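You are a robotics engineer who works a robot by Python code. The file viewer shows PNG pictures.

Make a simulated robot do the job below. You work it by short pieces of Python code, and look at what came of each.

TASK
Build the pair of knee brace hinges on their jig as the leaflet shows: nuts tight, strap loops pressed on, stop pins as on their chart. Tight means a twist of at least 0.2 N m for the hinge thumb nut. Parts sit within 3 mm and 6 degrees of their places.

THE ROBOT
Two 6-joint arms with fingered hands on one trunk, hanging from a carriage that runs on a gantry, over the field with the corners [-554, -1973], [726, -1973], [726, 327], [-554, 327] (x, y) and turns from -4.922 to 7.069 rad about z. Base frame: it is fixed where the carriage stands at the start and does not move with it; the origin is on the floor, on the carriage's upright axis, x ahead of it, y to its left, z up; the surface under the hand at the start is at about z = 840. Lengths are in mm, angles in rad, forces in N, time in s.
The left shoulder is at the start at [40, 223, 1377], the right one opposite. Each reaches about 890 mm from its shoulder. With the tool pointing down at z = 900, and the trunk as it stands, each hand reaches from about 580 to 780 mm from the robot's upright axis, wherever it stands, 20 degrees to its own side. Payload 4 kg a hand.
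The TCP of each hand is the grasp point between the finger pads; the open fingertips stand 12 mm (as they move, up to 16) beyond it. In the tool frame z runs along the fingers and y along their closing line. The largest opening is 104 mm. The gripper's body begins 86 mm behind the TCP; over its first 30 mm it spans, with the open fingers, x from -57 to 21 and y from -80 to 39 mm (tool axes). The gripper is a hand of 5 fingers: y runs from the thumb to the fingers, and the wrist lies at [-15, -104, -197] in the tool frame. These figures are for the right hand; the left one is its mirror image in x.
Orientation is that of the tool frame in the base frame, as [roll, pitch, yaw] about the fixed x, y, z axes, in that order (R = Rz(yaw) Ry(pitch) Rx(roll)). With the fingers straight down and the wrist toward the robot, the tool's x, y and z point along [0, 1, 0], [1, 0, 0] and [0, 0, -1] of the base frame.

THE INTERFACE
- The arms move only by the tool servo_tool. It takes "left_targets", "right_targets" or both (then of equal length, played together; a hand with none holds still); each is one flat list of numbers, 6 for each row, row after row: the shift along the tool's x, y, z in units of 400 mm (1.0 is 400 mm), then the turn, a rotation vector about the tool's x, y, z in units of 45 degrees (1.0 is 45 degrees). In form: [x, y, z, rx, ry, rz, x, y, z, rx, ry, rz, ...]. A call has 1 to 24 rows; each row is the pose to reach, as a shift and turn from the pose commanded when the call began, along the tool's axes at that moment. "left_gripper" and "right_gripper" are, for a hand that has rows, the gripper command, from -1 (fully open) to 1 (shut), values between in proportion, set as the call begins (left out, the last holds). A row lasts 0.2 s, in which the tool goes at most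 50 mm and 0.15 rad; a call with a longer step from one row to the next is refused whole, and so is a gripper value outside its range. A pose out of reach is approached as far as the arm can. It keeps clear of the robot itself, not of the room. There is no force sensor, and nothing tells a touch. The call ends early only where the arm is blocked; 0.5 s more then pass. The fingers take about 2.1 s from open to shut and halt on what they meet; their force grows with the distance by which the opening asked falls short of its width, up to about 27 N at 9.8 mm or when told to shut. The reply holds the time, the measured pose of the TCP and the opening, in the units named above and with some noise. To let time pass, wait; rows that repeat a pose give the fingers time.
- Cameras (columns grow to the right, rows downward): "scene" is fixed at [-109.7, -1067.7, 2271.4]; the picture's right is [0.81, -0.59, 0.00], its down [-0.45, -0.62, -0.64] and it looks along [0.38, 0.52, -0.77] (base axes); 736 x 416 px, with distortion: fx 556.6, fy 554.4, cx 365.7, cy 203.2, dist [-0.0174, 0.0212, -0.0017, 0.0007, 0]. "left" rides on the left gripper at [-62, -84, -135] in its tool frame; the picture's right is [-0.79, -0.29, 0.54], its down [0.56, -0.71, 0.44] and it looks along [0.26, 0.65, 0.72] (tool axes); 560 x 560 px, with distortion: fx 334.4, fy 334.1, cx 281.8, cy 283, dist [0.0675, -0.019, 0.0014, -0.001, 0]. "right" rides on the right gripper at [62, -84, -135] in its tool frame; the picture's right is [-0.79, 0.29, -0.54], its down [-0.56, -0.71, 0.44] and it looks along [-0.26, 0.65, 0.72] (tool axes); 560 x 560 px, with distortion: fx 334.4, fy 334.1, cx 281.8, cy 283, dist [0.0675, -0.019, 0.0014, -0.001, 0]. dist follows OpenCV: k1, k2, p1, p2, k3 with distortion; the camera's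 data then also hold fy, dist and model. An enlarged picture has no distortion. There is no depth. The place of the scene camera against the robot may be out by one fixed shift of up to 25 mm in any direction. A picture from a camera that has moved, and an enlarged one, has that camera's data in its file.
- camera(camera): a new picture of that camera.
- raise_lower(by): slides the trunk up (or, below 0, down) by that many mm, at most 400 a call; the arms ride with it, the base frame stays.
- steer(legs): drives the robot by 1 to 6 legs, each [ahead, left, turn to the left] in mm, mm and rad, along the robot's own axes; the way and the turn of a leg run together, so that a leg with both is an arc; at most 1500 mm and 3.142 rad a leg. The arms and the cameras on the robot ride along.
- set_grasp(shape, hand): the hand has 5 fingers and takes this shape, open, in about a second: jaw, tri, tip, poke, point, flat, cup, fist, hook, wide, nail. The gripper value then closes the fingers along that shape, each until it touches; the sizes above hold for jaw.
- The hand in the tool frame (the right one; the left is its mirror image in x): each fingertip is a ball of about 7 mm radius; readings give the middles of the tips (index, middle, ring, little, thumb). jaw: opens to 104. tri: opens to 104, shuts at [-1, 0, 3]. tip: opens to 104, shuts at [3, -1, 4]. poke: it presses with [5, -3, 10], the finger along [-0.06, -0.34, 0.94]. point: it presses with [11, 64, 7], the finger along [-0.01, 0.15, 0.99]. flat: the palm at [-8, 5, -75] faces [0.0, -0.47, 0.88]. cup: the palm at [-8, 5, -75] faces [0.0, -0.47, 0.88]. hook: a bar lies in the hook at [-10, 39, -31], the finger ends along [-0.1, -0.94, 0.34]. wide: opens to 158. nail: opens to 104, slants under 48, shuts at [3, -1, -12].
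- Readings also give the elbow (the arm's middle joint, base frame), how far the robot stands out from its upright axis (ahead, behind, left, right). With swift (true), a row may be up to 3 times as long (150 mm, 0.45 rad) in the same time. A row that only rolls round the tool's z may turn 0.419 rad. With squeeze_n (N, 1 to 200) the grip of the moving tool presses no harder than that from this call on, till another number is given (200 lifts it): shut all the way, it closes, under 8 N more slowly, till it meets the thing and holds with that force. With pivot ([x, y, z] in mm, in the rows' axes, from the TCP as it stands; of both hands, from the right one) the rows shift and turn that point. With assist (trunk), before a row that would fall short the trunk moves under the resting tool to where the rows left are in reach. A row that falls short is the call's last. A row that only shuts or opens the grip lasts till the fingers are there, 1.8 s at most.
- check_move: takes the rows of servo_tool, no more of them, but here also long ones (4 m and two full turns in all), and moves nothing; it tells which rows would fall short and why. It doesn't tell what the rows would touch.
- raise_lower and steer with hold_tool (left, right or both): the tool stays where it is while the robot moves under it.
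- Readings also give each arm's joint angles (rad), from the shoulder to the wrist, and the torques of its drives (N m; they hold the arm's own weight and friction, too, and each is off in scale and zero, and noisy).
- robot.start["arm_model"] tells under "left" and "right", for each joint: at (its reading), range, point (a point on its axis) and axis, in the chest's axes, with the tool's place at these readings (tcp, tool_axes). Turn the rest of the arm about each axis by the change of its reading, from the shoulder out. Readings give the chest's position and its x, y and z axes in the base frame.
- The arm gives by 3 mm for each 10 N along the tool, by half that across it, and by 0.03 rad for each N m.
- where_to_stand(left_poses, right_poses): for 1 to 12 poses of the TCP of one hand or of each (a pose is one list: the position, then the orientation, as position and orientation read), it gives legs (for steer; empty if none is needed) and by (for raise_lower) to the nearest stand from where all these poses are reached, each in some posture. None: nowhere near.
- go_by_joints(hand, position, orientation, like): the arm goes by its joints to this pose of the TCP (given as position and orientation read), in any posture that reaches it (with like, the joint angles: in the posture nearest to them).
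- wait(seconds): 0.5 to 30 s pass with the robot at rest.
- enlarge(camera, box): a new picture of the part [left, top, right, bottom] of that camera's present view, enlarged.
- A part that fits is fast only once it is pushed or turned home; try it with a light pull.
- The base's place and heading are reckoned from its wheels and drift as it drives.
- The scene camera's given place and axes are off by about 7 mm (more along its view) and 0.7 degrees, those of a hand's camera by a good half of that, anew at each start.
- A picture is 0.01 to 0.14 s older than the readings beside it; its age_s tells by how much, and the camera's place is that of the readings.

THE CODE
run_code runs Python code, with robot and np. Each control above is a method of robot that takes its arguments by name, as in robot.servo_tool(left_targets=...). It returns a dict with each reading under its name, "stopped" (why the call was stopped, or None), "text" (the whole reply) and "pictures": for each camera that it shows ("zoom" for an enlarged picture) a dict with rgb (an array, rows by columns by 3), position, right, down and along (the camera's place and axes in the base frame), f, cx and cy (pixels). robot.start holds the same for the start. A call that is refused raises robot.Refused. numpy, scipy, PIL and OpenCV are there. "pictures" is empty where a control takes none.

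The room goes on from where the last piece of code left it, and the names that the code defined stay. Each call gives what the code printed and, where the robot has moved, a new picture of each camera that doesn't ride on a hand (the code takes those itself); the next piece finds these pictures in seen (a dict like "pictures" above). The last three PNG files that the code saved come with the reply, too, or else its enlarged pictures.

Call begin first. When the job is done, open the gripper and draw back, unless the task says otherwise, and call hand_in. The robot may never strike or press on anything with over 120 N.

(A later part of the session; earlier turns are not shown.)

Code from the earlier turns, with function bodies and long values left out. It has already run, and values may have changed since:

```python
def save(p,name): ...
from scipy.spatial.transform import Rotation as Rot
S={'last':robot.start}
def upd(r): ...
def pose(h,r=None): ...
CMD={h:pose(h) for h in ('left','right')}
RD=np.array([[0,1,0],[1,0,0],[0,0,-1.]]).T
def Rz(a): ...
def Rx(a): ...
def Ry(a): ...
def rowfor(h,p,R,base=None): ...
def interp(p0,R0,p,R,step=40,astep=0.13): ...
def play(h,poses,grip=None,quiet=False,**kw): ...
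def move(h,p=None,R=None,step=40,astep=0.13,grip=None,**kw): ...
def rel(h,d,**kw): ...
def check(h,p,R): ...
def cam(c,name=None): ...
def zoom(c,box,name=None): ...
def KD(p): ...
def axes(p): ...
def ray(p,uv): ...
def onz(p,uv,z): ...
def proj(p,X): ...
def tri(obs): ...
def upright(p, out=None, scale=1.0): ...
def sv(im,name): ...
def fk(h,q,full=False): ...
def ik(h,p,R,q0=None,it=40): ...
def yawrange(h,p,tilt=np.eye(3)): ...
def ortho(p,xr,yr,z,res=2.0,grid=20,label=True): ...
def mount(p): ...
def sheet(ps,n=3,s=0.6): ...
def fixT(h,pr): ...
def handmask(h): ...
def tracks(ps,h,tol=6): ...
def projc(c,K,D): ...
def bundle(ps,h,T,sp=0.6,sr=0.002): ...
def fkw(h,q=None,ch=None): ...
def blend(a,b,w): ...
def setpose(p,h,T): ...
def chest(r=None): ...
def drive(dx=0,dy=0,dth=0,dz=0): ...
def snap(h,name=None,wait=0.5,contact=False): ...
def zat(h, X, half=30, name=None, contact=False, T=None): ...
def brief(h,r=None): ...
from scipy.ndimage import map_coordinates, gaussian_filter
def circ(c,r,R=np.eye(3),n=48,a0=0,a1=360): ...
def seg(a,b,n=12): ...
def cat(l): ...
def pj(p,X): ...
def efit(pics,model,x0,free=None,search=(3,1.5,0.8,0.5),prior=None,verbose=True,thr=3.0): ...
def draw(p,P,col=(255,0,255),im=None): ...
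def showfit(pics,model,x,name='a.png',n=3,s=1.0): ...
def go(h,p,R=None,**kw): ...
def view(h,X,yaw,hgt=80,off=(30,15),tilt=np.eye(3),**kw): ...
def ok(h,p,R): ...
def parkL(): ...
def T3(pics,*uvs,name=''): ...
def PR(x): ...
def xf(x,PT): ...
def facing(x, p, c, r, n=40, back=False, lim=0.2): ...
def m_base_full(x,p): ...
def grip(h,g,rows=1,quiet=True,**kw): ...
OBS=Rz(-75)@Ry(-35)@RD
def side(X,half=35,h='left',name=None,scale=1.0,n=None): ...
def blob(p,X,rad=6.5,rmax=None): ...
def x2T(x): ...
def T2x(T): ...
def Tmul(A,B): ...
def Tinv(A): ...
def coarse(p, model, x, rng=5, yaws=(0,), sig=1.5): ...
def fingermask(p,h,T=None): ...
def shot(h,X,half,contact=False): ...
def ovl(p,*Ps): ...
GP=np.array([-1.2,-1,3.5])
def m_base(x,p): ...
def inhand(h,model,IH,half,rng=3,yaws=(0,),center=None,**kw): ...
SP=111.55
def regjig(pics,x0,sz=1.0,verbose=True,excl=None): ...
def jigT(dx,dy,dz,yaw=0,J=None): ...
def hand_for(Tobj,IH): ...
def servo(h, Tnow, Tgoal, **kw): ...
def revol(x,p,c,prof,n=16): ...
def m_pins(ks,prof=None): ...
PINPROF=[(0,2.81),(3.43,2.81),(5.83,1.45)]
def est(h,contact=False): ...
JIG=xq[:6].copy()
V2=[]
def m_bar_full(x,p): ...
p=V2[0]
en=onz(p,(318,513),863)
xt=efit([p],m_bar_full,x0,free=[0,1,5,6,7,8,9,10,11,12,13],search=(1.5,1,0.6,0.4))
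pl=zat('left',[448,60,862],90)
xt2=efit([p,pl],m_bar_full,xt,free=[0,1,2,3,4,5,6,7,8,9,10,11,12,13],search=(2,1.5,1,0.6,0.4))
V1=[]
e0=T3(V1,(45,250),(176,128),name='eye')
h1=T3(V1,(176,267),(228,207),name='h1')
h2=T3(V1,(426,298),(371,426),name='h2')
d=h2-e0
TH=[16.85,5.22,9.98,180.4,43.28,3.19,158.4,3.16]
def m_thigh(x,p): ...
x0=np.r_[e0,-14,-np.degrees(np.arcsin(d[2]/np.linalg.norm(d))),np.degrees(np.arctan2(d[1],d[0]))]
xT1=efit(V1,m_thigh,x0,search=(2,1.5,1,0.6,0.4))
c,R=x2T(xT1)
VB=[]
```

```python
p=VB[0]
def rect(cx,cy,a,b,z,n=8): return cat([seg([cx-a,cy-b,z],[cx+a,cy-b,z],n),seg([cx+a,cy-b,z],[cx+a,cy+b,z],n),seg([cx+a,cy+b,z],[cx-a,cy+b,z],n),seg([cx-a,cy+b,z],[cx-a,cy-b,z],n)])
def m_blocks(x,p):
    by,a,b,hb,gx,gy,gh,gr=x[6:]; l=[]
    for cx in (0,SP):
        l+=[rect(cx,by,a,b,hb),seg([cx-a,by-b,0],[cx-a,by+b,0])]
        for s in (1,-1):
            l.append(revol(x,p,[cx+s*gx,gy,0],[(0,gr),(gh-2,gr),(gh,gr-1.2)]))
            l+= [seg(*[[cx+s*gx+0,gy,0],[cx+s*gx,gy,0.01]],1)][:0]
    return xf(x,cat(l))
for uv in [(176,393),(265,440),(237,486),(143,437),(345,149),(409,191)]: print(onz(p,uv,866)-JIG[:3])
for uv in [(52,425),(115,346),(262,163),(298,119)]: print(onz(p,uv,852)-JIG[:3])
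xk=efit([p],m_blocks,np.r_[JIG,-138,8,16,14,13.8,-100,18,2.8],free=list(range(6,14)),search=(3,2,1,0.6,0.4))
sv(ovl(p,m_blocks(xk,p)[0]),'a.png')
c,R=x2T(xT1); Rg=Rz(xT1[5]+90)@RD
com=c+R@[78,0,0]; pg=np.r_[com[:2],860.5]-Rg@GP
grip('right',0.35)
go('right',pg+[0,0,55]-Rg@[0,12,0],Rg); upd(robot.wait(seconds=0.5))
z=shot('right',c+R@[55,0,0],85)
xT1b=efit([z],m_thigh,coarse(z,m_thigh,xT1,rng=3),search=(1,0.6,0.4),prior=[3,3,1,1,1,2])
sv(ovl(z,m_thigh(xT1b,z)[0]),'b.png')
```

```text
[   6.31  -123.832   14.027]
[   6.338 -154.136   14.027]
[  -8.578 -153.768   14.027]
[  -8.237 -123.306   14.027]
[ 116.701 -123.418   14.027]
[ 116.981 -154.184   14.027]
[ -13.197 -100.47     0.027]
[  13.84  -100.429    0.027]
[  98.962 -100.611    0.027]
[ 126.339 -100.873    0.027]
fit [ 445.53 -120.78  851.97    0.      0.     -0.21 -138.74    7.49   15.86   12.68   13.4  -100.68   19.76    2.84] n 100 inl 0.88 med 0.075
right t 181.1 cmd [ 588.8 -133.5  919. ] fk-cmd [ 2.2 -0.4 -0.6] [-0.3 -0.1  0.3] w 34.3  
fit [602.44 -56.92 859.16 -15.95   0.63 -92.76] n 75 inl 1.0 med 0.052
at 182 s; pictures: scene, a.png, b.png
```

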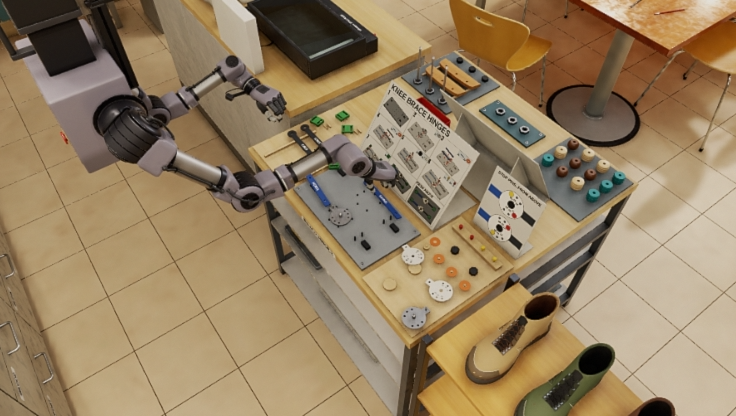

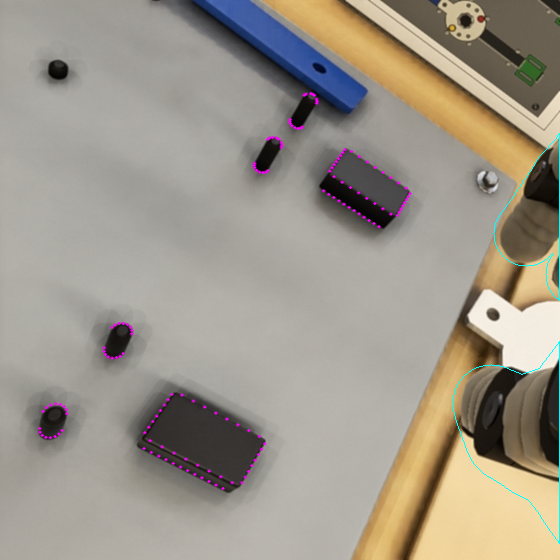

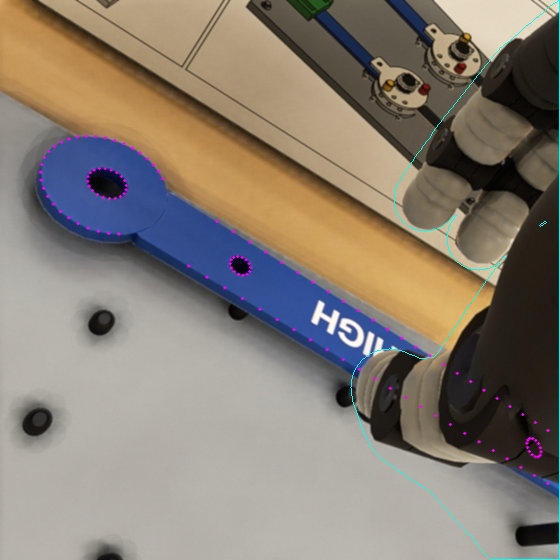

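```python
xT1=xT1b; c,R=x2T(xT1); com=c+R@[78,0,0]; pg=np.r_[com[:2]+[-0.5,0],860.6]-Rg@GP
move('right',pg+[0,0,25],quiet=True); move('right',pg,step=6); upd(robot.wait(seconds=0.5))
z=shot('right',c+R@[55,0,0],75)
x=efit([z],m_thigh,xT1,search=(1.5,1,0.6,0.4),prior=[3,3,1,1,1,2])
s=side(com+[0,0,8],35)
sv(np.hstack([ovl(z,m_thigh(x,z)[0]),s['up']]),'a.png')
```

```text
right t 183.5 cmd [ 599.2 -133.7  864.1] fk-cmd [ 0.8  0.  -0.5] [-0.3 -0.2  0.4] w 34.3  
fit [603.42 -57.69 859.35 -16.16   0.83 -92.67] n 72 inl 0.99 med 0.081
at 184 s; pictures: scene, a.png
```

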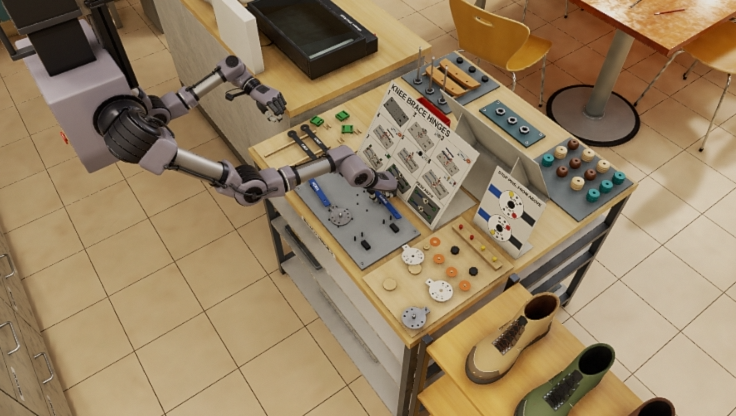

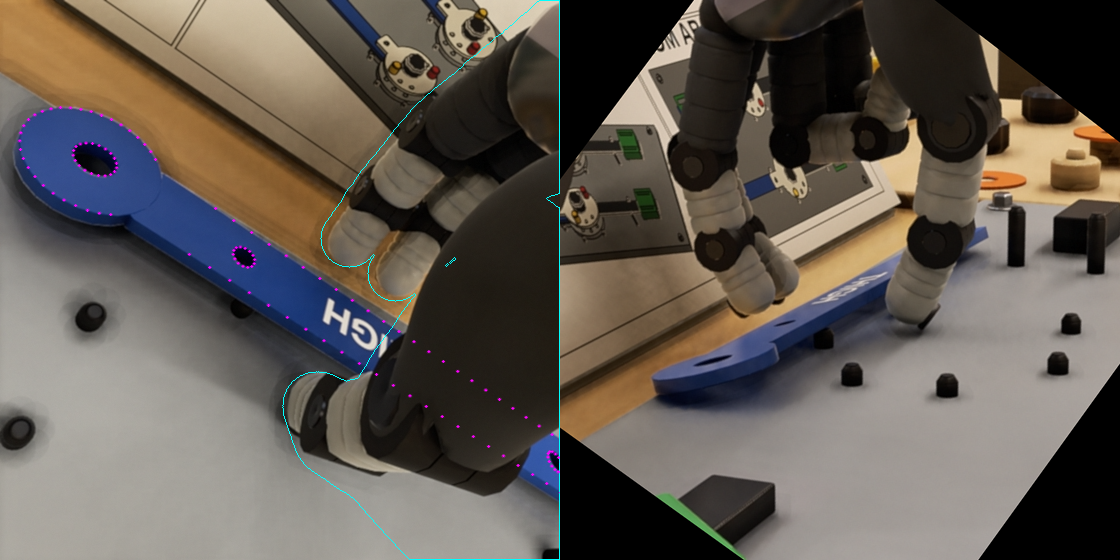

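```python
rel('right',[0.5,0,-0.9],quiet=True)
grip('right',1.0,squeeze_n=10,quiet=False); brief('right')
z=shot('right',c+R@[55,0,0],75)
x=efit([z],m_thigh,coarse(z,m_thigh,x,rng=4,yaws=(-2,0,2)),search=(2,1.5,1,0.6,0.4),prior=[3,3,3,9,3,5])
IH=Tmul(Tinv(z['T']),x2T(x))
s=side(com+[0,0,8],35)
rel('right',[0,0,12],step=4); upd(robot.wait(seconds=0.5))
s2=side(com+[0,0,15],35)
IH,z2=inhand('right',m_thigh,IH,75,center=[50,0,0],prior=[3,3,3,9,9,5])
sv(sheet([ovl(z,m_thigh(x,z)[0]),s['up'],z2['ov'],s2['up']],2,1),'a.png')
```

```text
grip 1.0 w 11.1 [[6.2, 9.2, 2.4], [-9.3, 10.1, 3.3], [-26.8, -3.8, -64.8], [-42.8, -6.7, -70.3], [0.5, -15.5, 2.4]]
right t 188.5 cmd [ 599.7 -133.7  863.2] fk-cmd [ 1.4 -1.7  1.3] [-0.4 -0.3  0.3] w 11.1  
fit [603.92 -57.79 859.55 -16.68   5.25 -89.5 ] n 36 inl 0.86 med 0.061
right t 189.3 cmd [ 599.7 -133.7  875.2] fk-cmd [ 0.9 -1.9 -0.1] [-0.4 -0.3  0.3] w 10.4  
fit [603.83 -58.02 870.24 -16.86   5.31 -88.09] n 29 inl 0.86 med 0.076
in hand [76.01  0.72  4.99] change [-0.22  0.03  1.21] [ 0.17  0.05 -1.42]
at 190 s; pictures: scene, a.png
```

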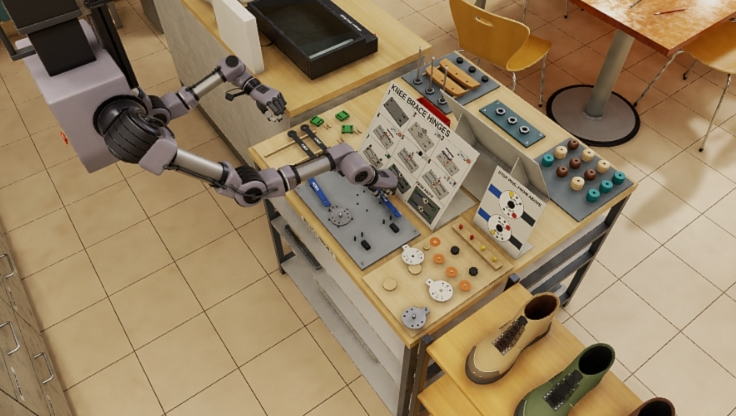

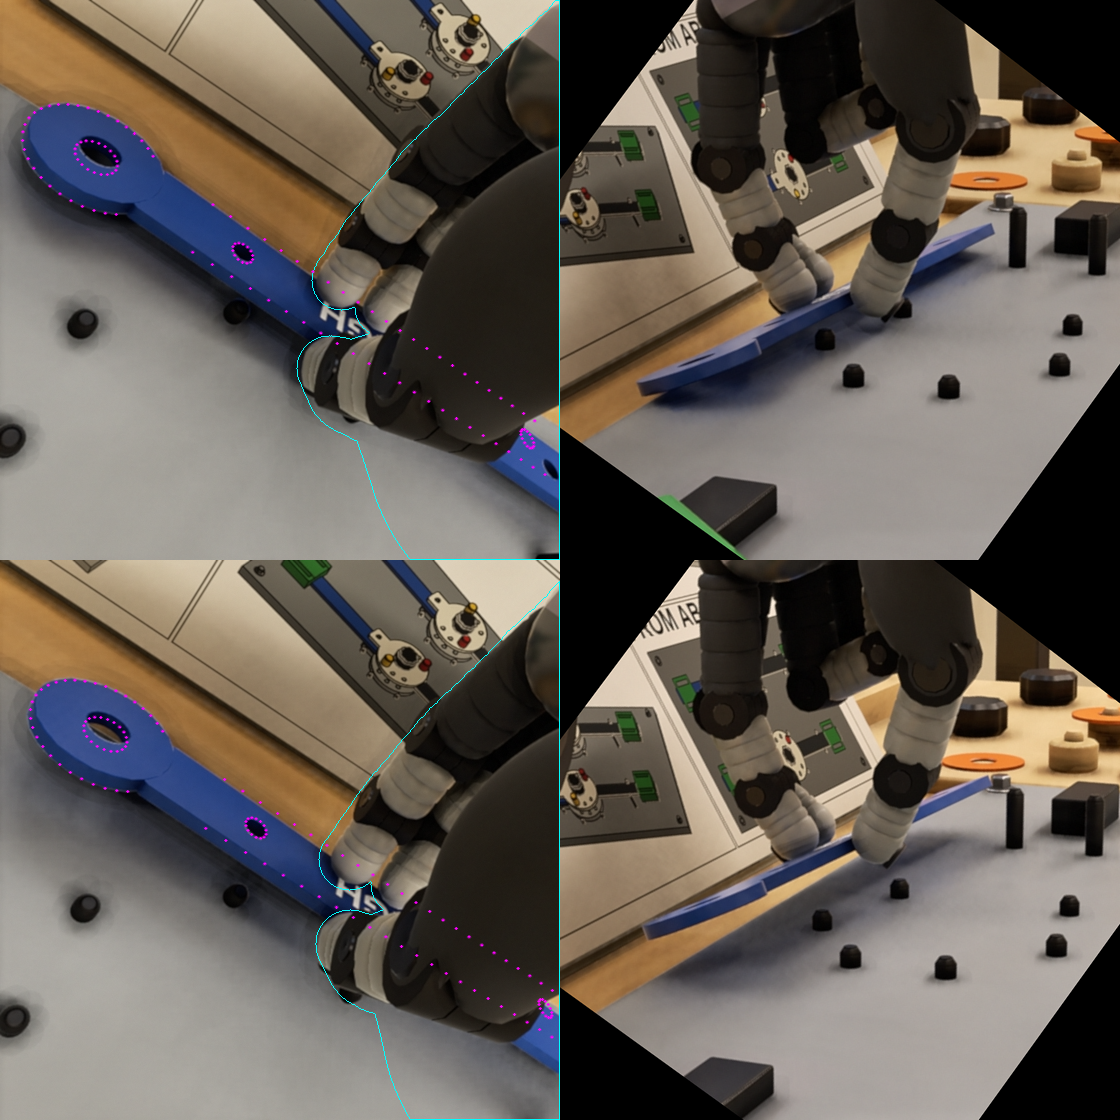

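```python
def multi(pics,model,x,opts,rng=4,**kw):
    best=None
    for d in opts:
        xx=np.array(x,float)+np.r_[0,0,0,d]
        xx=efit(pics,model,coarse(pics[0],model,xx,rng=rng),search=(2,1,0.6,0.4),verbose=False,**kw)
        sc_=score(pics,model,xx)
        if best is None or sc_>best[0]: best=(sc_,xx)
    print('best',round(best[0],2),best[1].round(2)); return best[1]
def score(pics,model,x):
    out=[]
    for p in pics:
        g=gaussian_filter(p['rgb'].astype(np.float32),(1,1,0)); P,Tn=model(x,p); uv=pj(p,P); t=pj(p,P+0.1*Tn)-uv; t/=np.linalg.norm(t,axis=1)[:,None]+1e-9; nr=np.c_[t[:,1],-t[:,0]]
        H,W=g.shape[:2]; ok=(uv[:,0]>2)&(uv[:,0]<W-3)&(uv[:,1]>2)&(uv[:,1]<H-3)
        if 'mask' in p: ok&=p['mask'][np.clip(uv[:,1],0,H-1).astype(int),np.clip(uv[:,0],0,W-1).astype(int)]>0
        sm=lambda q:np.stack([map_coordinates(g[...,c],[q[:,1],q[:,0]],order=1,mode='nearest') for c in range(3)],-1)
        out.append(np.sqrt(np.minimum(np.linalg.norm(sm(uv+nr)-sm(uv-nr),axis=1),30))[ok])
    return np.concatenate(out).mean()
for zq,sq,zz_ in ((z,s,860.5),(z2,s2,871.5)):
    e0=T3([zq],(98,152),name='') if False else onz(zq,(98,152) if zq is z else (107,168),zz_)
    x0=np.r_[e0,-28,0,-92]
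    xx=efit([zq],m_thigh,x0,search=(3,2,1,0.6,0.4),prior=[3,3,2,9,2,5])
    zq['x']=xx
sv(sheet([ovl(q,m_thigh(q['x'],q)[0]) for q in (z,z2)],2,1),'a.png')
f=z2['T']; ft=np.array(S['last']['right_fingertips'])[[0,1,4]]; c2,R2=x2T(z2['x']); print((f[0]+ft@f[1].T-c2)@R2)
```

```text
fit [607.5  -57.39 857.41 -22.77   0.12 -95.39] n 62 inl 0.94 med 0.05
fit [606.11 -57.48 869.78 -23.73   0.92 -93.86] n 61 inl 0.97 med 0.052
[[ 69.453   6.124   5.017]
 [ 85.696   6.993   7.01 ]
 [ 77.377 -15.217  -2.379]]
at 190 s; pictures: a.png
```

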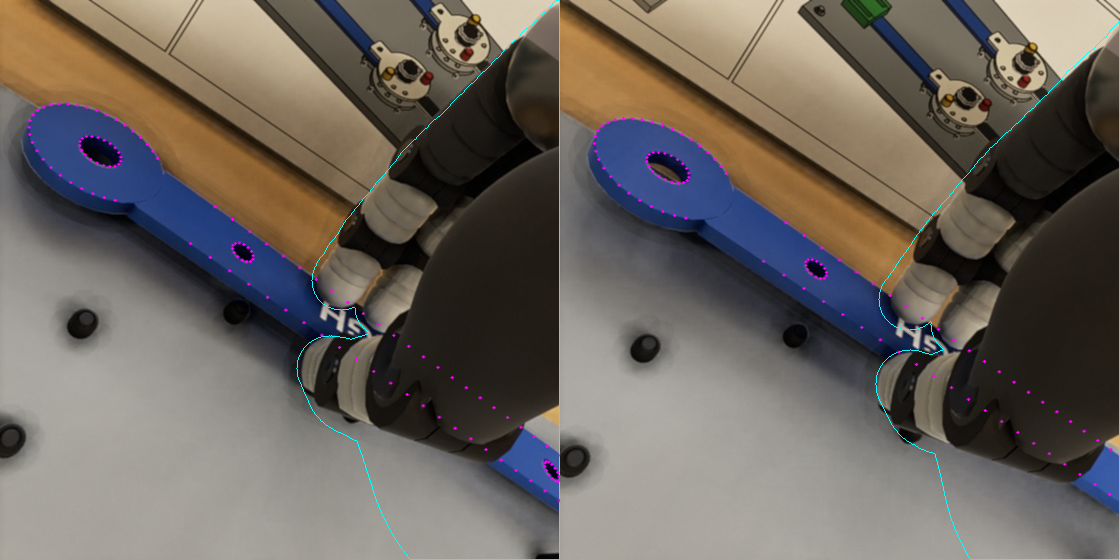

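```python
IH=Tmul(Tinv(z2['T']),x2T(z2['x']))
p0=CMD['right'][0]
play('right',interp(p0,CMD['right'][1],p0+[0,0,20],CMD['right'][1],7)+interp(p0+[0,0,20],CMD['right'][1],[505,-150,p0[2]+20],CMD['right'][1],20))
IH,z2=inhand('right',m_thigh,IH,75,center=[50,0,0],prior=[3,3,3,9,3,5])
s2=side(CMD['right'][0],35)
sv(np.hstack([z2['ov'],s2['up']]),'a.png')
for yaw in (30,60,90):
    print(yaw,check('right',[501,-200,900],Rz(yaw)@RD)[:100], check('right',[501,-260,875],Rz(yaw)@RD)[:100])
print(check('right',[501,-260,875],Rz(-90)@RD)[:200])
```

```text
right t 191.9 cmd [ 505.  -150.   895.2] fk-cmd [ 1.3 -1.4  0.5] [-0.4 -0.3  0.3] w 11.2  
fit [512.07 -73.71 889.48 -23.75   1.04 -94.45] n 62 inl 0.92 med 0.045
in hand [76.72  3.59  5.74] change [0.07 0.61 0.28] [0.03 0.12 0.59]
30 every row is in reach
right fingertips at the last pose, as now bent (base frame): [[505.0, -192.0,  every row is in reach
right fingertips at the last pose, as now bent (base frame): [[506.0, -252.0, 
60 every row is in reach
right fingertips at the last pose, as now bent (base frame): [[500.0, -191.0,  right hand would fall short: row 1 (row 1: the arm is stretched; short by 8.0 mm and 0.07 rad; the l
90 right hand would fall short: row 1 (row 1: the arm is stretched; short by 6.0 mm and 0.14 rad; the l right hand would fall short: row 1 (row 1: the arm is stretched; short by 31.0 mm and 0.436 rad; the
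every row is in reach
right fingertips at the last pose, as now bent (base frame): [[507.0, -270.0, 873.0], [491.0, -272.0, 872.0], [474.0, -257.0, 941.0], [458.0, -254.0, 946.0], [501.0, -246.0, 874.
at 192 s; pictures: scene, a.png
```

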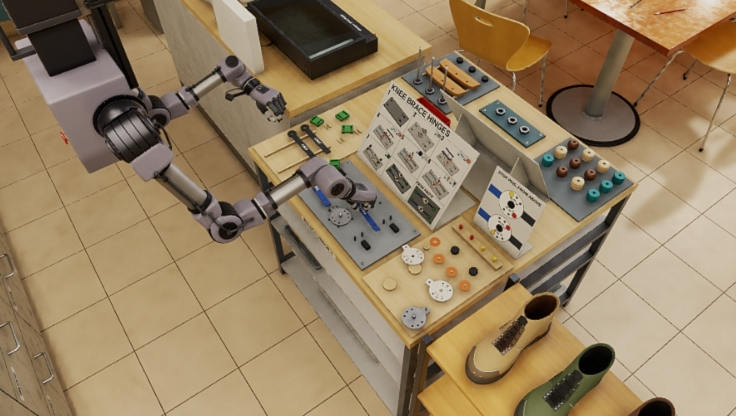

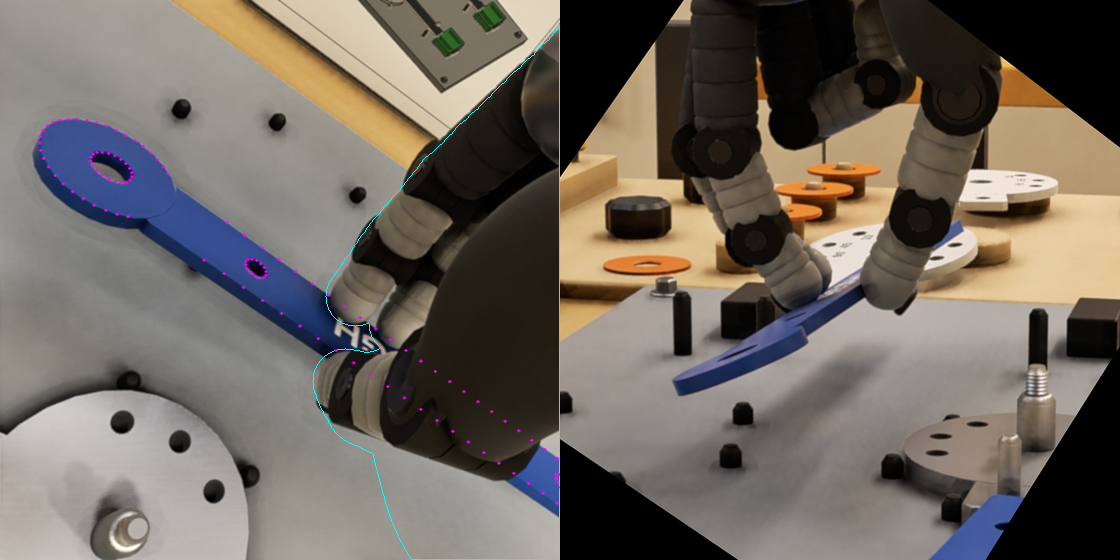

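```python
Tg=jigT(55.8+78,-138.7,17.7+25,180)
Th=hand_for(Tg,IH); print(Th[0],Rot.from_matrix(Th[1]).as_euler('xyz',degrees=True))
go('right',[503,-230,910],step=25)
go('right',*Th,astep=0.1)
IH,z2=inhand('right',m_thigh,IH,75,center=[50,0,0],prior=[3,3,3,9,3,5])
s2=side(CMD['right'][0]-[0,0,20],90)
sv(np.hstack([z2['ov'],s2['up']]),'a.png')
```

```text
[ 502.156 -255.95   900.879] [156.24    1.795   1.175]
right t 193.2 cmd [ 503. -230.  910.] fk-cmd [ 1.1 -1.   1.4] [-0.3 -0.3  0.3] w 11.2  
right t 196.9 cmd [ 502.2 -255.9  900.9] fk-cmd [ 1.  -0.3  0.4] [ 0.  -0.   0.2] w 8.9  
fit [ 578.87 -260.23  891.14    1.94   -2.22  179.44] n 66 inl 0.97 med 0.045
in hand [76.72  2.35  9.12] change [ 0.   -1.23  3.39] [-1.87 -2.24 -0.55]
at 197 s; pictures: scene, a.png
```

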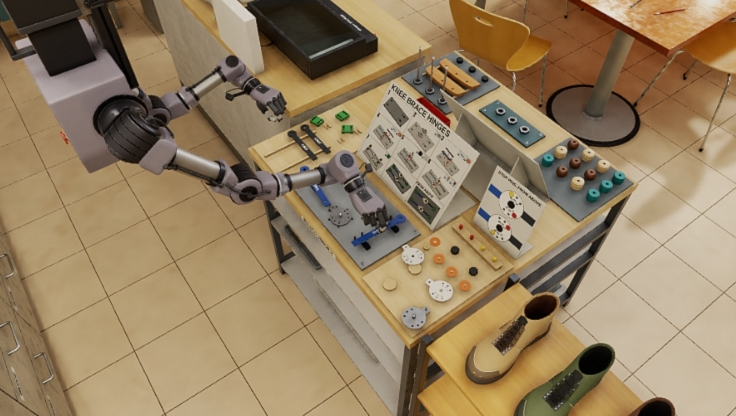

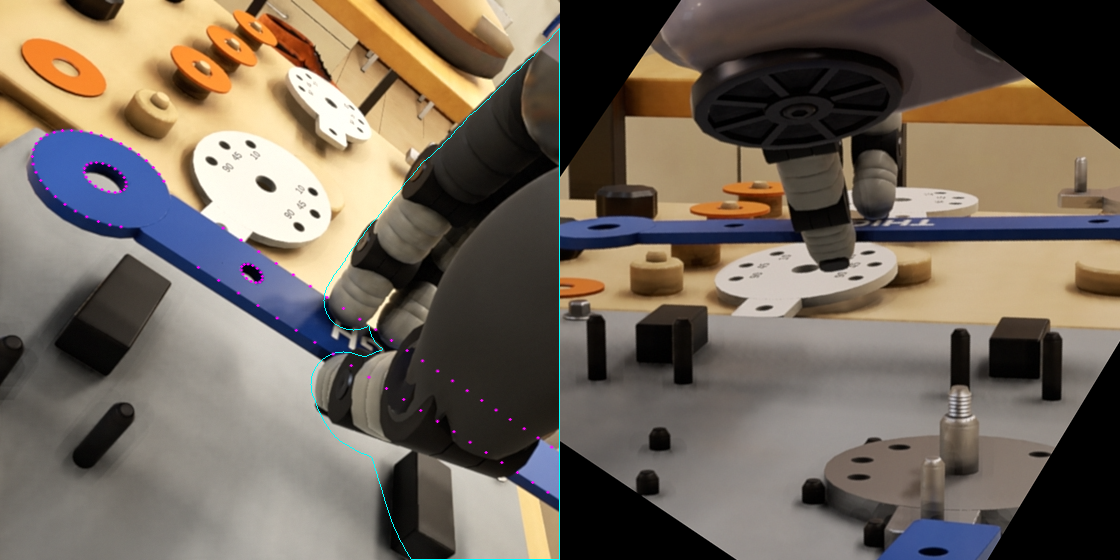

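```python
servo('right',x2T(z2['x']),jigT(55.8+78,-138.7,17.7+0.3,180),step=6)
IH,z2=inhand('right',m_thigh,IH,75,center=[50,0,0],prior=[3,3,3,9,3,5])
s2=side(CMD['right'][0]-[0,0,5],90)
sv(np.hstack([z2['ov'],s2['up']]),'a.png')
```

```text
right t 198.4 cmd [ 501.8 -256.4  876.8] fk-cmd [ 1.8 -0.3  0.1] [-0.2  0.1  0.4] w 8.9  
fit [ 578.89 -259.8   869.94    0.05   -0.18  179.63] n 65 inl 1.0 med 0.033
in hand [76.69  2.25  9.04] change [-0.03 -0.11 -0.08] [-0.01 -0.22  0.12]
at 198 s; pictures: scene, a.png
```

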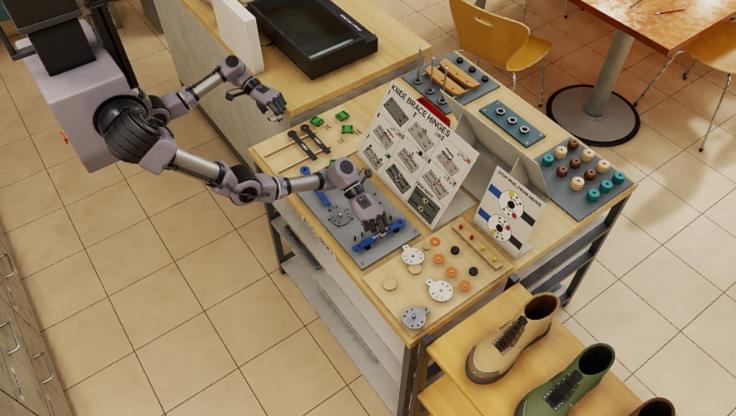

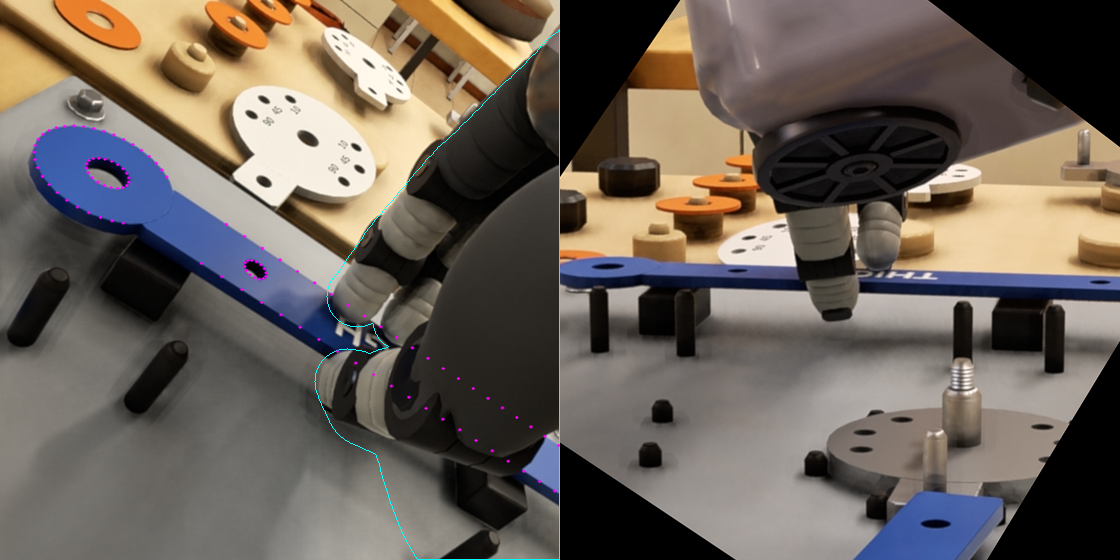

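```python
rel('right',[0,0,-0.6],quiet=True)
grip('right',0.45)
rel('right',[0,2,30],step=8)
upd(robot.wait(seconds=0.5))
z=shot('right',z2['x'][:3]+[-50,0,0],85); xT1=efit([z],m_thigh,coarse(z,m_thigh,z2['x'],rng=5,yaws=(-3,0,3)),search=(1,0.6,0.4))
sv(ovl(z,m_thigh(xT1,z)[0]),'a.png')
go('right',[480,-160,1000],RD)
go('left',[450,330,1000],OBS)
drive(0,-380)
p=snap('right','b.png')
```

```text
right t 201.8 cmd [ 501.8 -254.4  906.2] fk-cmd [ 0.8 -1.5  0.3] [-0.2  0.1  0.2] w 28.3  
fit [ 579.   -261.6   868.39    0.06    0.25  179.21] n 65 inl 1.0 med 0.036
right t 205.4 cmd [ 480. -160. 1000.] fk-cmd [ 1.4 -0.2  0.5] [-0.2 -0.3  0.2] w 28.3  
left t 206.3 cmd [ 450.  330. 1000.] fk-cmd [-1.1 -0.1 -1.1] [ 0.2 -0.1  0. ] w 27.1  
base [-60.3, -150.3, 0.006] [-59.0, -151.0, 1377.1] [1.0, 0.0033, 0.0]
left t 209.3 cmd [ 449.3  -50.6 1000.6] fk-cmd [-1.1 -0.1 -1.8] [0.2 0.  0. ] w 27.1  
right t 209.3 cmd [ 480.8 -540.5 1000.6] fk-cmd [ 1.2 -1.  -0.2] [-0.3 -0.2  0.1] w 28.3
at 210 s; pictures: scene, a.png, b.png
```

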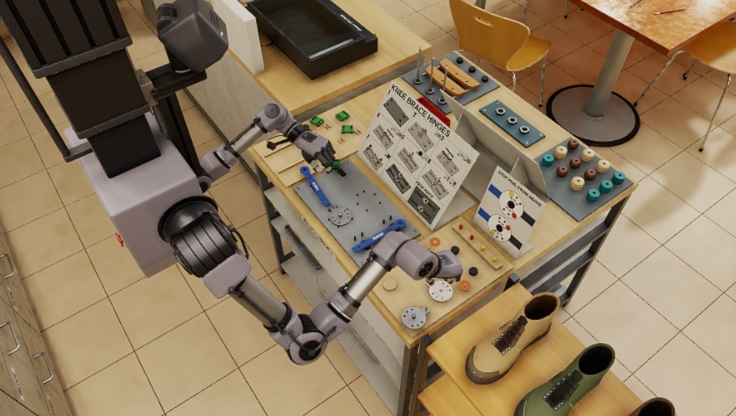

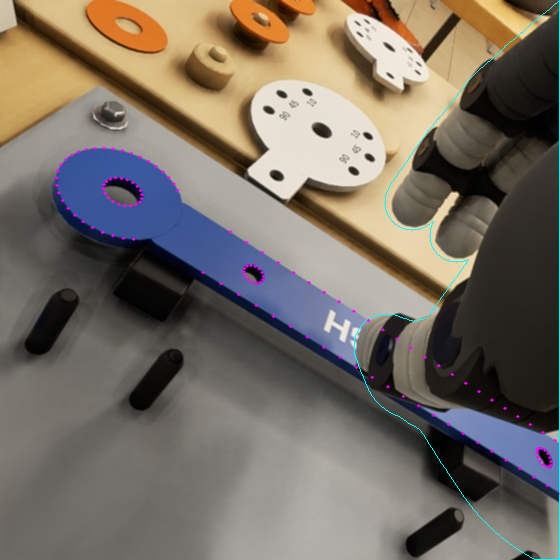

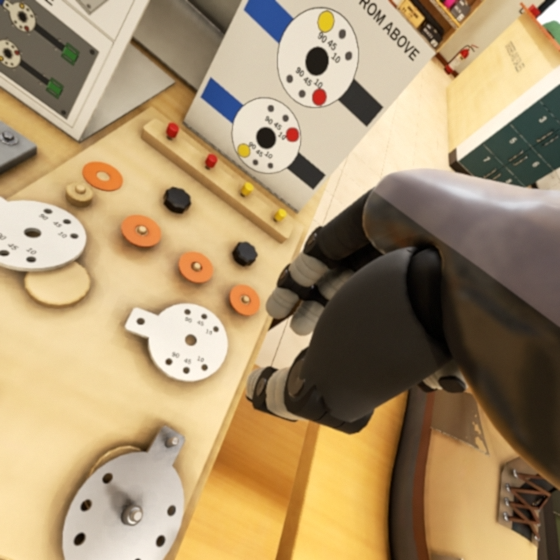

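```python
z=zoom('right',[190,0,410,220]); sv(upright(z,scale=1.1),'a.png')
VT=[p]
for pp,yaw in (([500,-500,980],-30),([520,-540,990],35),([560,-470,990],0)):
    go('right',pp,Rz(yaw)@RD,quiet=True); VT.append(snap('right'))
sv(ortho(VT[2],(370,760),(-600,-270),850,2.4),'b.png')
sv(sheet(VT[1:],3,1),'c.png')
```

```text
at 217 s; pictures: scene, a.png, b.png, c.png
```

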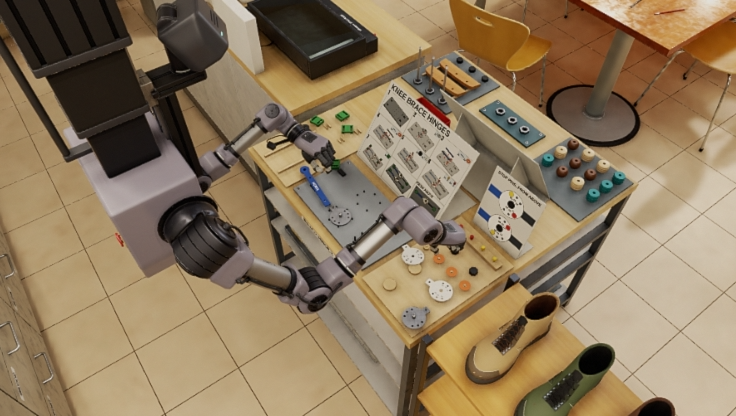

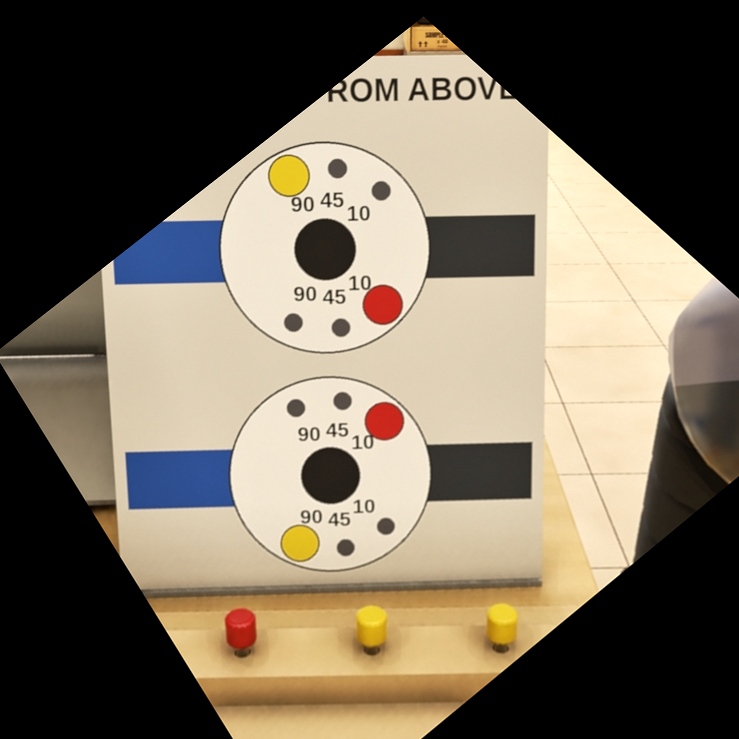

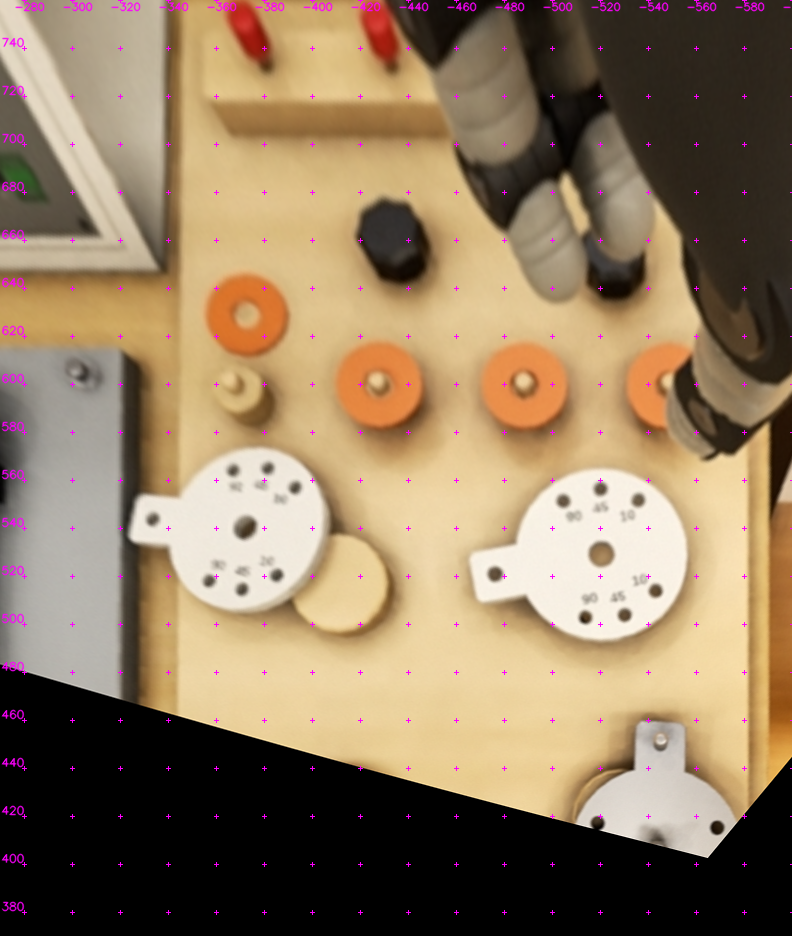

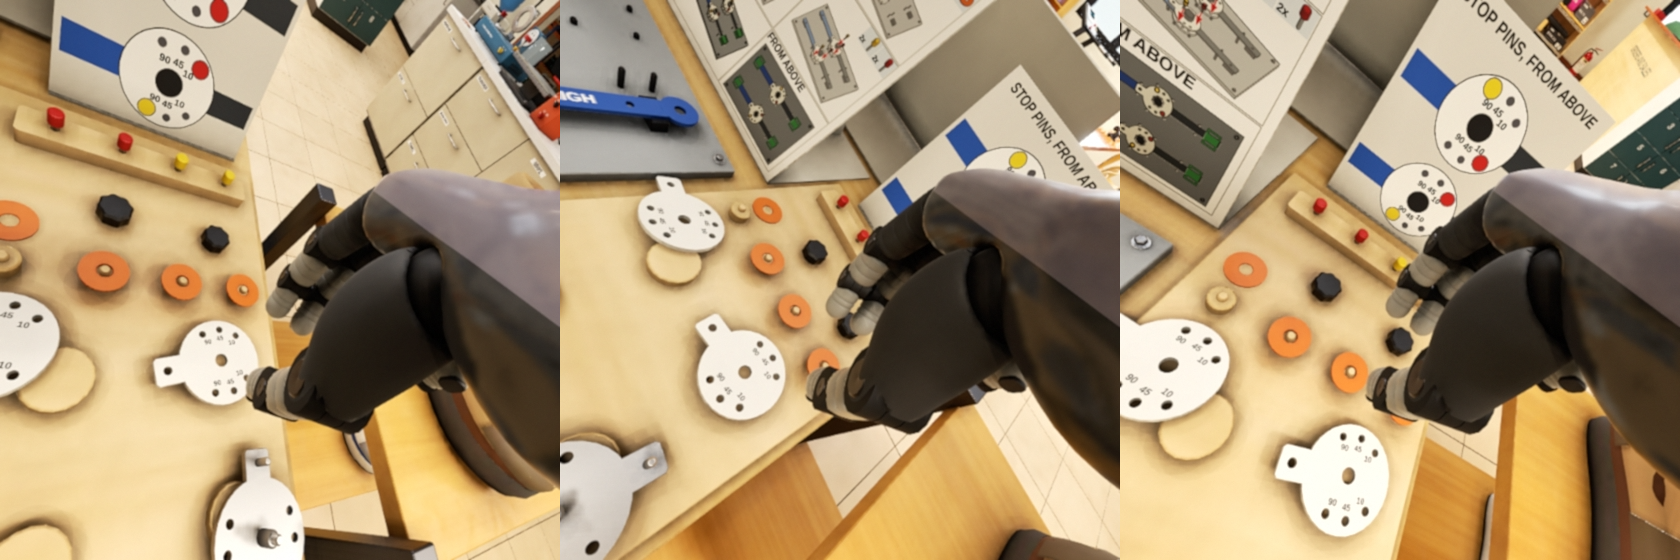

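```python
pt=T3(VT[:2],(134,516),(271,538),name='post'); tp=T3(VT[:2],(175,442),(268,462),name='tab')
VV=[]
for yaw in (20,-35):
    view('right',pt-[0,0,20],yaw,75,off=(25,15)); VV.append(shot('right',pt-[0,0,20],62))
x0=np.r_[pt-[0,0,21],0,0,np.degrees(np.arctan2(*(tp-pt)[1::-1]))]
xB=multi(VV[1:],m_base,x0,[(a,b,0) for a in (-10,0,10) for b in (-10,0,10)],rng=6)
xB2=efit(VV[:1],m_base,coarse(VV[0],m_base,xB,rng=3),search=(1,0.6,0.4))
sv(sheet([ovl(VV[0],m_base(xB2,VV[0])[0]),ovl(VV[1],m_base(xB,VV[1])[0])],2,1),'a.png')
```

```text
post [ 405.82 -543.38  875.92] [0.48 0.48]
tab [ 447.94 -544.18  881.02] [0.31 0.31]
best 5.44 [ 405.23 -543.48  865.1     0.43    0.2    -2.02]
fit [ 405.35 -543.85  864.66    0.31    0.12   -1.92] n 156 inl 1.0 med 0.024
at 222 s; pictures: scene, a.png
```

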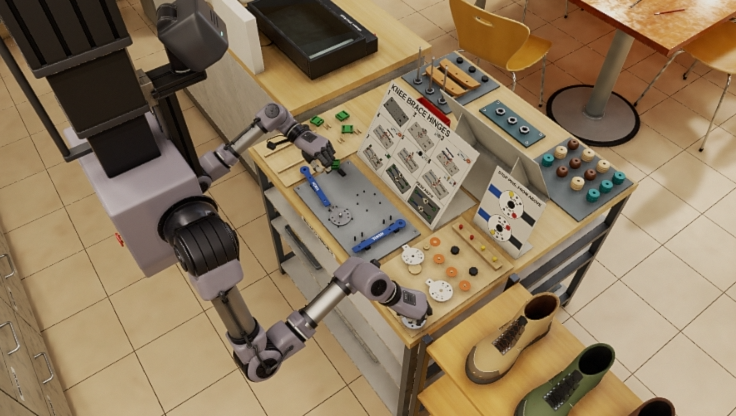

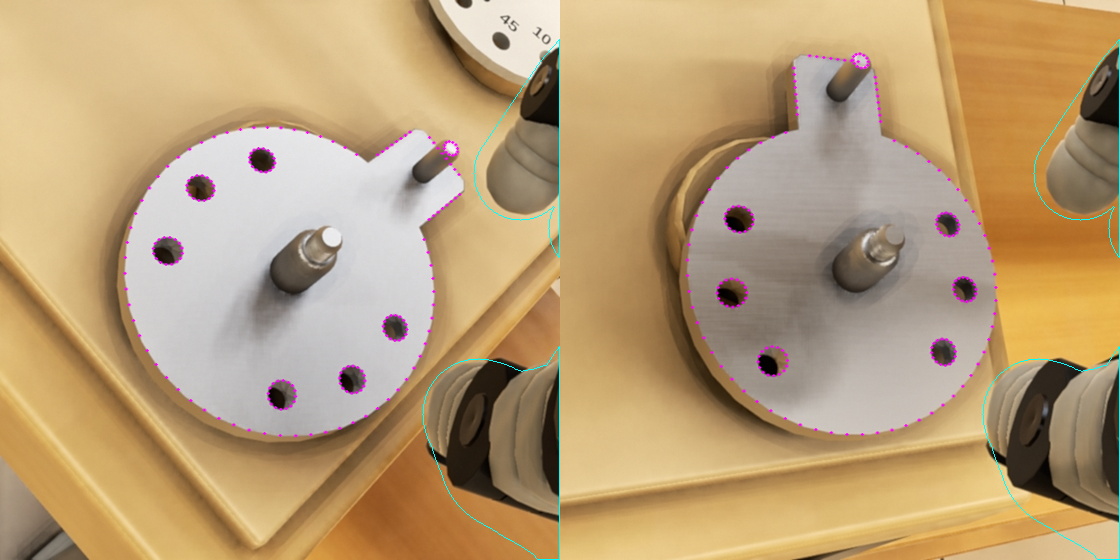

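```python
Rg=Rz(-35)@RD; GPp=np.array([-1.8,-0.5,3.5])
grip('right',0.4)
pg=xB[:3]+[0,0,9.0]-Rg@GPp
go('right',pg+[0,0,30],Rg,quiet=True); upd(robot.wait(seconds=0.5))
z=shot('right',xB[:3],55); x=efit([z],m_base,coarse(z,m_base,xB,rng=6),search=(1,0.6,0.4))
assert np.linalg.norm(x[:3]-xB[:3])<2 and score([z],m_base,x)>4, score([z],m_base,x)
xB=x; pg=xB[:3]+[0,0,9.0]-Rg@GPp
move('right',pg,step=8)
grip('right',1.0,squeeze_n=13,quiet=False)
IH=Tmul(Tinv(est('right')),x2T(xB))
rel('right',[0,0,30],step=7)
IH,z2=inhand('right',m_base,IH,55,rng=4,yaws=(-8,-4,0,4,8))
sv(np.hstack([ovl(z,m_base(x,z)[0]),z2['ov']]),'a.png')
```

```text
fit [ 406.19 -543.77  865.28    0.59   -0.08   -1.99] n 109 inl 0.99 med 0.035
right t 225.5 cmd [ 407.6 -542.6  877.8] fk-cmd [ 1.4 -0.2 -0.9] [-0.3 -0.2  0.1] w 31.1  
grip 1.0 w 2.5 [[5.7, 7.5, 2.8], [-9.6, 5.6, 3.9], [-27.8, -6.5, -63.4], [-42.1, -8.2, -68.7], [1.2, -9.0, 1.3]]
right t 229.3 cmd [ 407.6 -542.6  907.8] fk-cmd [ 0.2 -0.7 -0.6] [-0.3 -0.2  0.1] w 4.4  
fit [ 406.68 -544.43  896.22    0.9     1.16   -3.86] n 81 inl 0.99 med 0.058
in hand [-1.99  0.18 11.47] change [-0.08  0.9  -0.95] [ 1.21 -0.39  1.86]
at 229 s; pictures: scene, a.png
```

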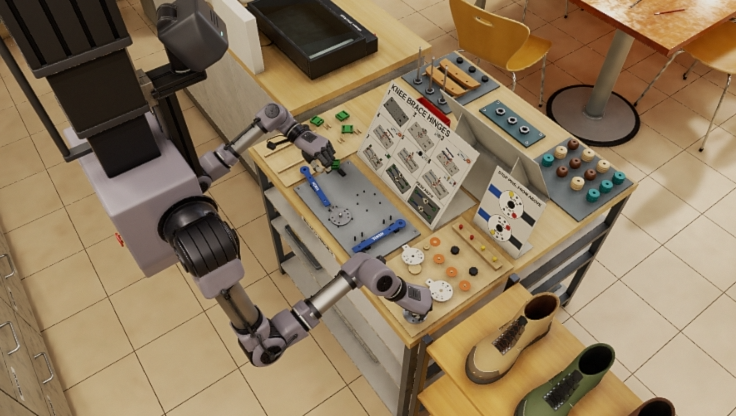

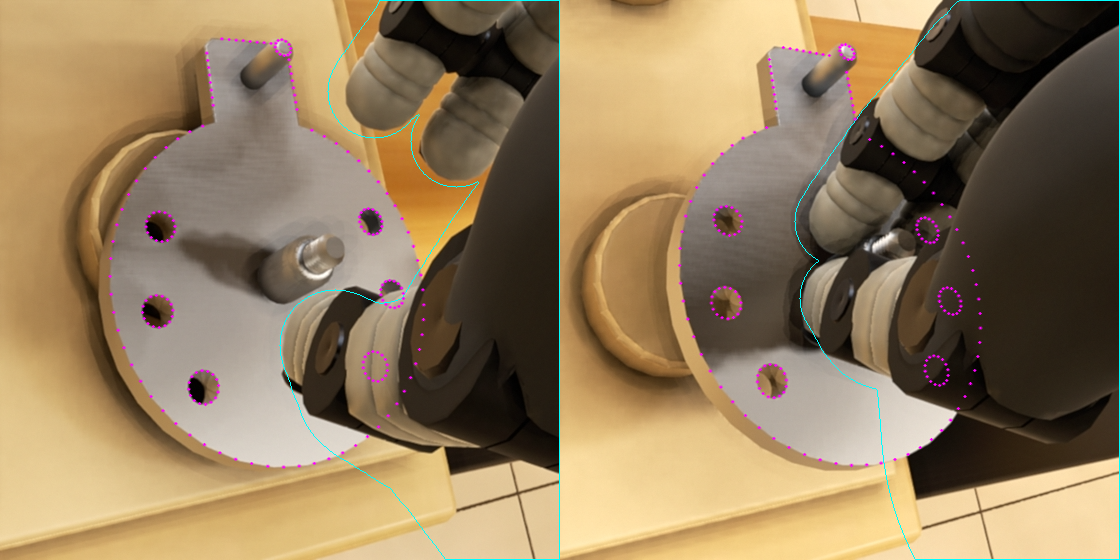

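```python
Th=hand_for(jigT(SP,0,6+45,90),IH)
go('right',[470,-480,925],step=25,quiet=True)
go('right',[480,-450,925],Th[1],quiet=True,astep=0.11)
drive(59,330)
go('right',*Th,step=20); upd(robot.wait(seconds=0.5))
IH,z2=inhand('right',m_base,IH,60,yaws=(-6,-3,0,3,6))
zz=shot('right',jigT(SP-25,0,0)[0],85)
mp=m_pins([0,2,4,7,9,10,11],PINPROF)
J=efit([zz],mp,coarse(zz,mp,JIG,rng=7),free=[0,1,2,5],search=(1.5,1,0.6,0.4),prior=[9,9,1,1,1,1])
sv(np.hstack([z2['ov'],ovl(zz,mp(J,zz)[0])]),'a.png')
```

```text
base [-2.3, 179.0, 0.002] [-2.1, 179.5, 1376.3] [1.0, 0.0032, 0.0]
left t 236.9 cmd [506.2 279.9 999.8] fk-cmd [-1.1 -0.1 -1.8] [0.2 0.  0. ] w 27.1  
right t 236.9 cmd [ 536.9 -119.5  924.2] fk-cmd [ 1.5 -0.1 -0.2] [-0.1 -0.4 -0.2] w 4.4  
right t 238.2 cmd [ 555.1 -120.6  914.4] fk-cmd [ 1.3 -1.2 -0.3] [-0.2 -0.3 -0.1] w 3.0  
fit [ 557.43 -120.93  902.39    0.76   -0.3    92.57] n 73 inl 0.96 med 0.056
in hand [-1.89  0.63 12.03] change [0.1  0.45 0.55] [ 0.15  0.92 -2.79]
fit [ 442.81 -120.92  852.02    0.      0.     -0.03] n 53 inl 0.94 med 0.05
at 239 s; pictures: scene, a.png
```

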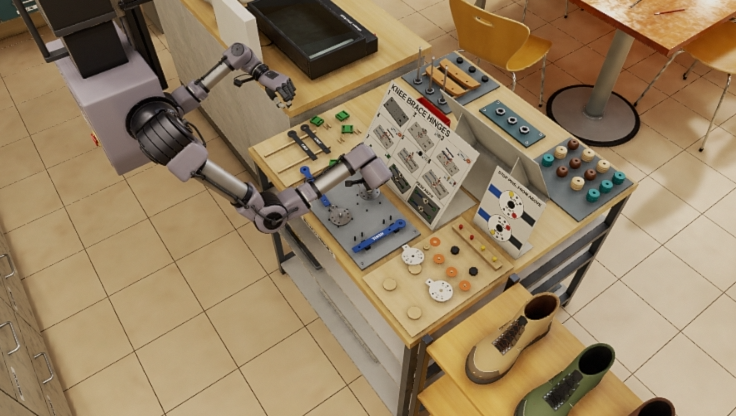

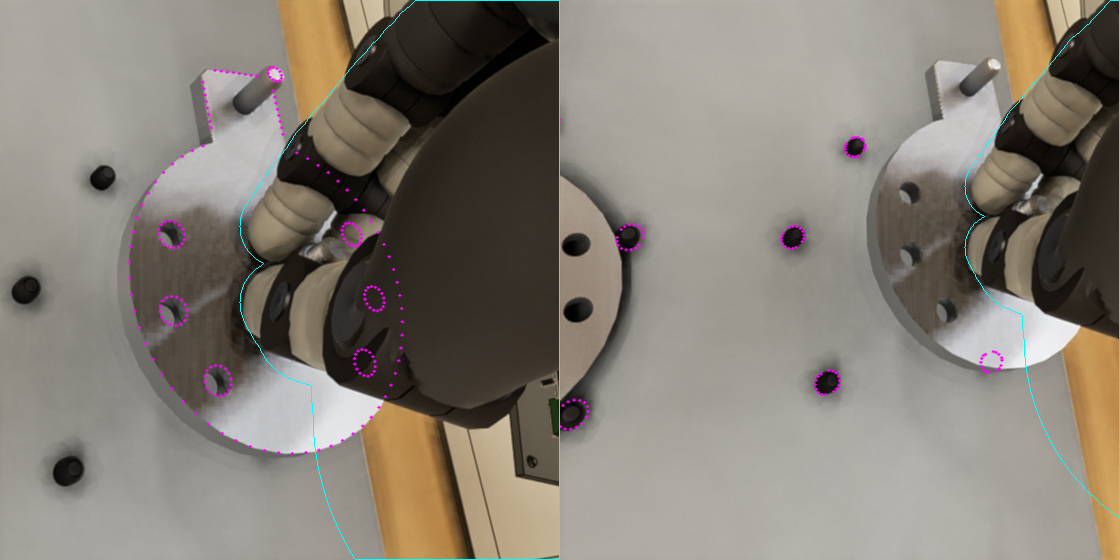

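```python
JIG=J
servo('right',x2T(z2['x']),jigT(SP,0,6+9,90),step=10)
upd(robot.wait(seconds=0.5))
IH,z2=inhand('right',m_base,IH,60,rng=1.5)
zq=dict(z2); zq.pop('mask'); mp=m_pins([7,9,11],PINPROF)
J=efit([zq],mp,JIG,free=[0,1,2,5],search=(1.5,1,0.6,0.4),prior=[9,9,0.5,1,1,0.2])
print('plate-nest',z2['x'][:3]-jigT(SP,0,6,J=J)[0])
sl=zat('left',jigT(SP,0,10)[0],50)
m3=m_pins([6,7,8,9],PINPROF)
xr=efit([sl],m3,coarse(sl,m3,J,rng=2),free=[0,2],search=(1.5,1,0.6,0.4))
xl=efit([sl],m_base,z2['x']+np.r_[xr[:3]-J[:3],0,0,0],free=[0,2,5],search=(1.5,1,0.6,0.4))
sv(np.hstack([ovl(z2,m_base(z2['x'],z2)[0],mp(J,z2)[0]),ovl(sl,m3(xr,sl)[0],m_base(xl,sl)[0])]),'a.png')
```

```text
right t 240.0 cmd [ 551.9 -120.4  879. ] fk-cmd [ 1.  -1.4 -0.8] [-0.3 -0.2  0.1] w 3.0  
fit [ 554.13 -121.    867.4     0.07    0.18   90.31] n 84 inl 0.98 med 0.034
in hand [-1.74  0.49 11.64] change [ 0.15 -0.14 -0.39] [ 0.16 -0.02 -0.31]
fit [ 443.34 -120.14  852.1     0.      0.     -0.28] n 39 inl 0.97 med 0.027
plate-nest [-0.761 -0.321  9.306]
fit [ 445.72 -123.48  852.3     0.      0.     -0.28] n 37 inl 0.92 med 0.122
fit [ 556.53 -124.34  868.04    0.07    0.18   90.28] n 101 inl 0.69 med 0.132
at 240 s; pictures: scene, a.png
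```

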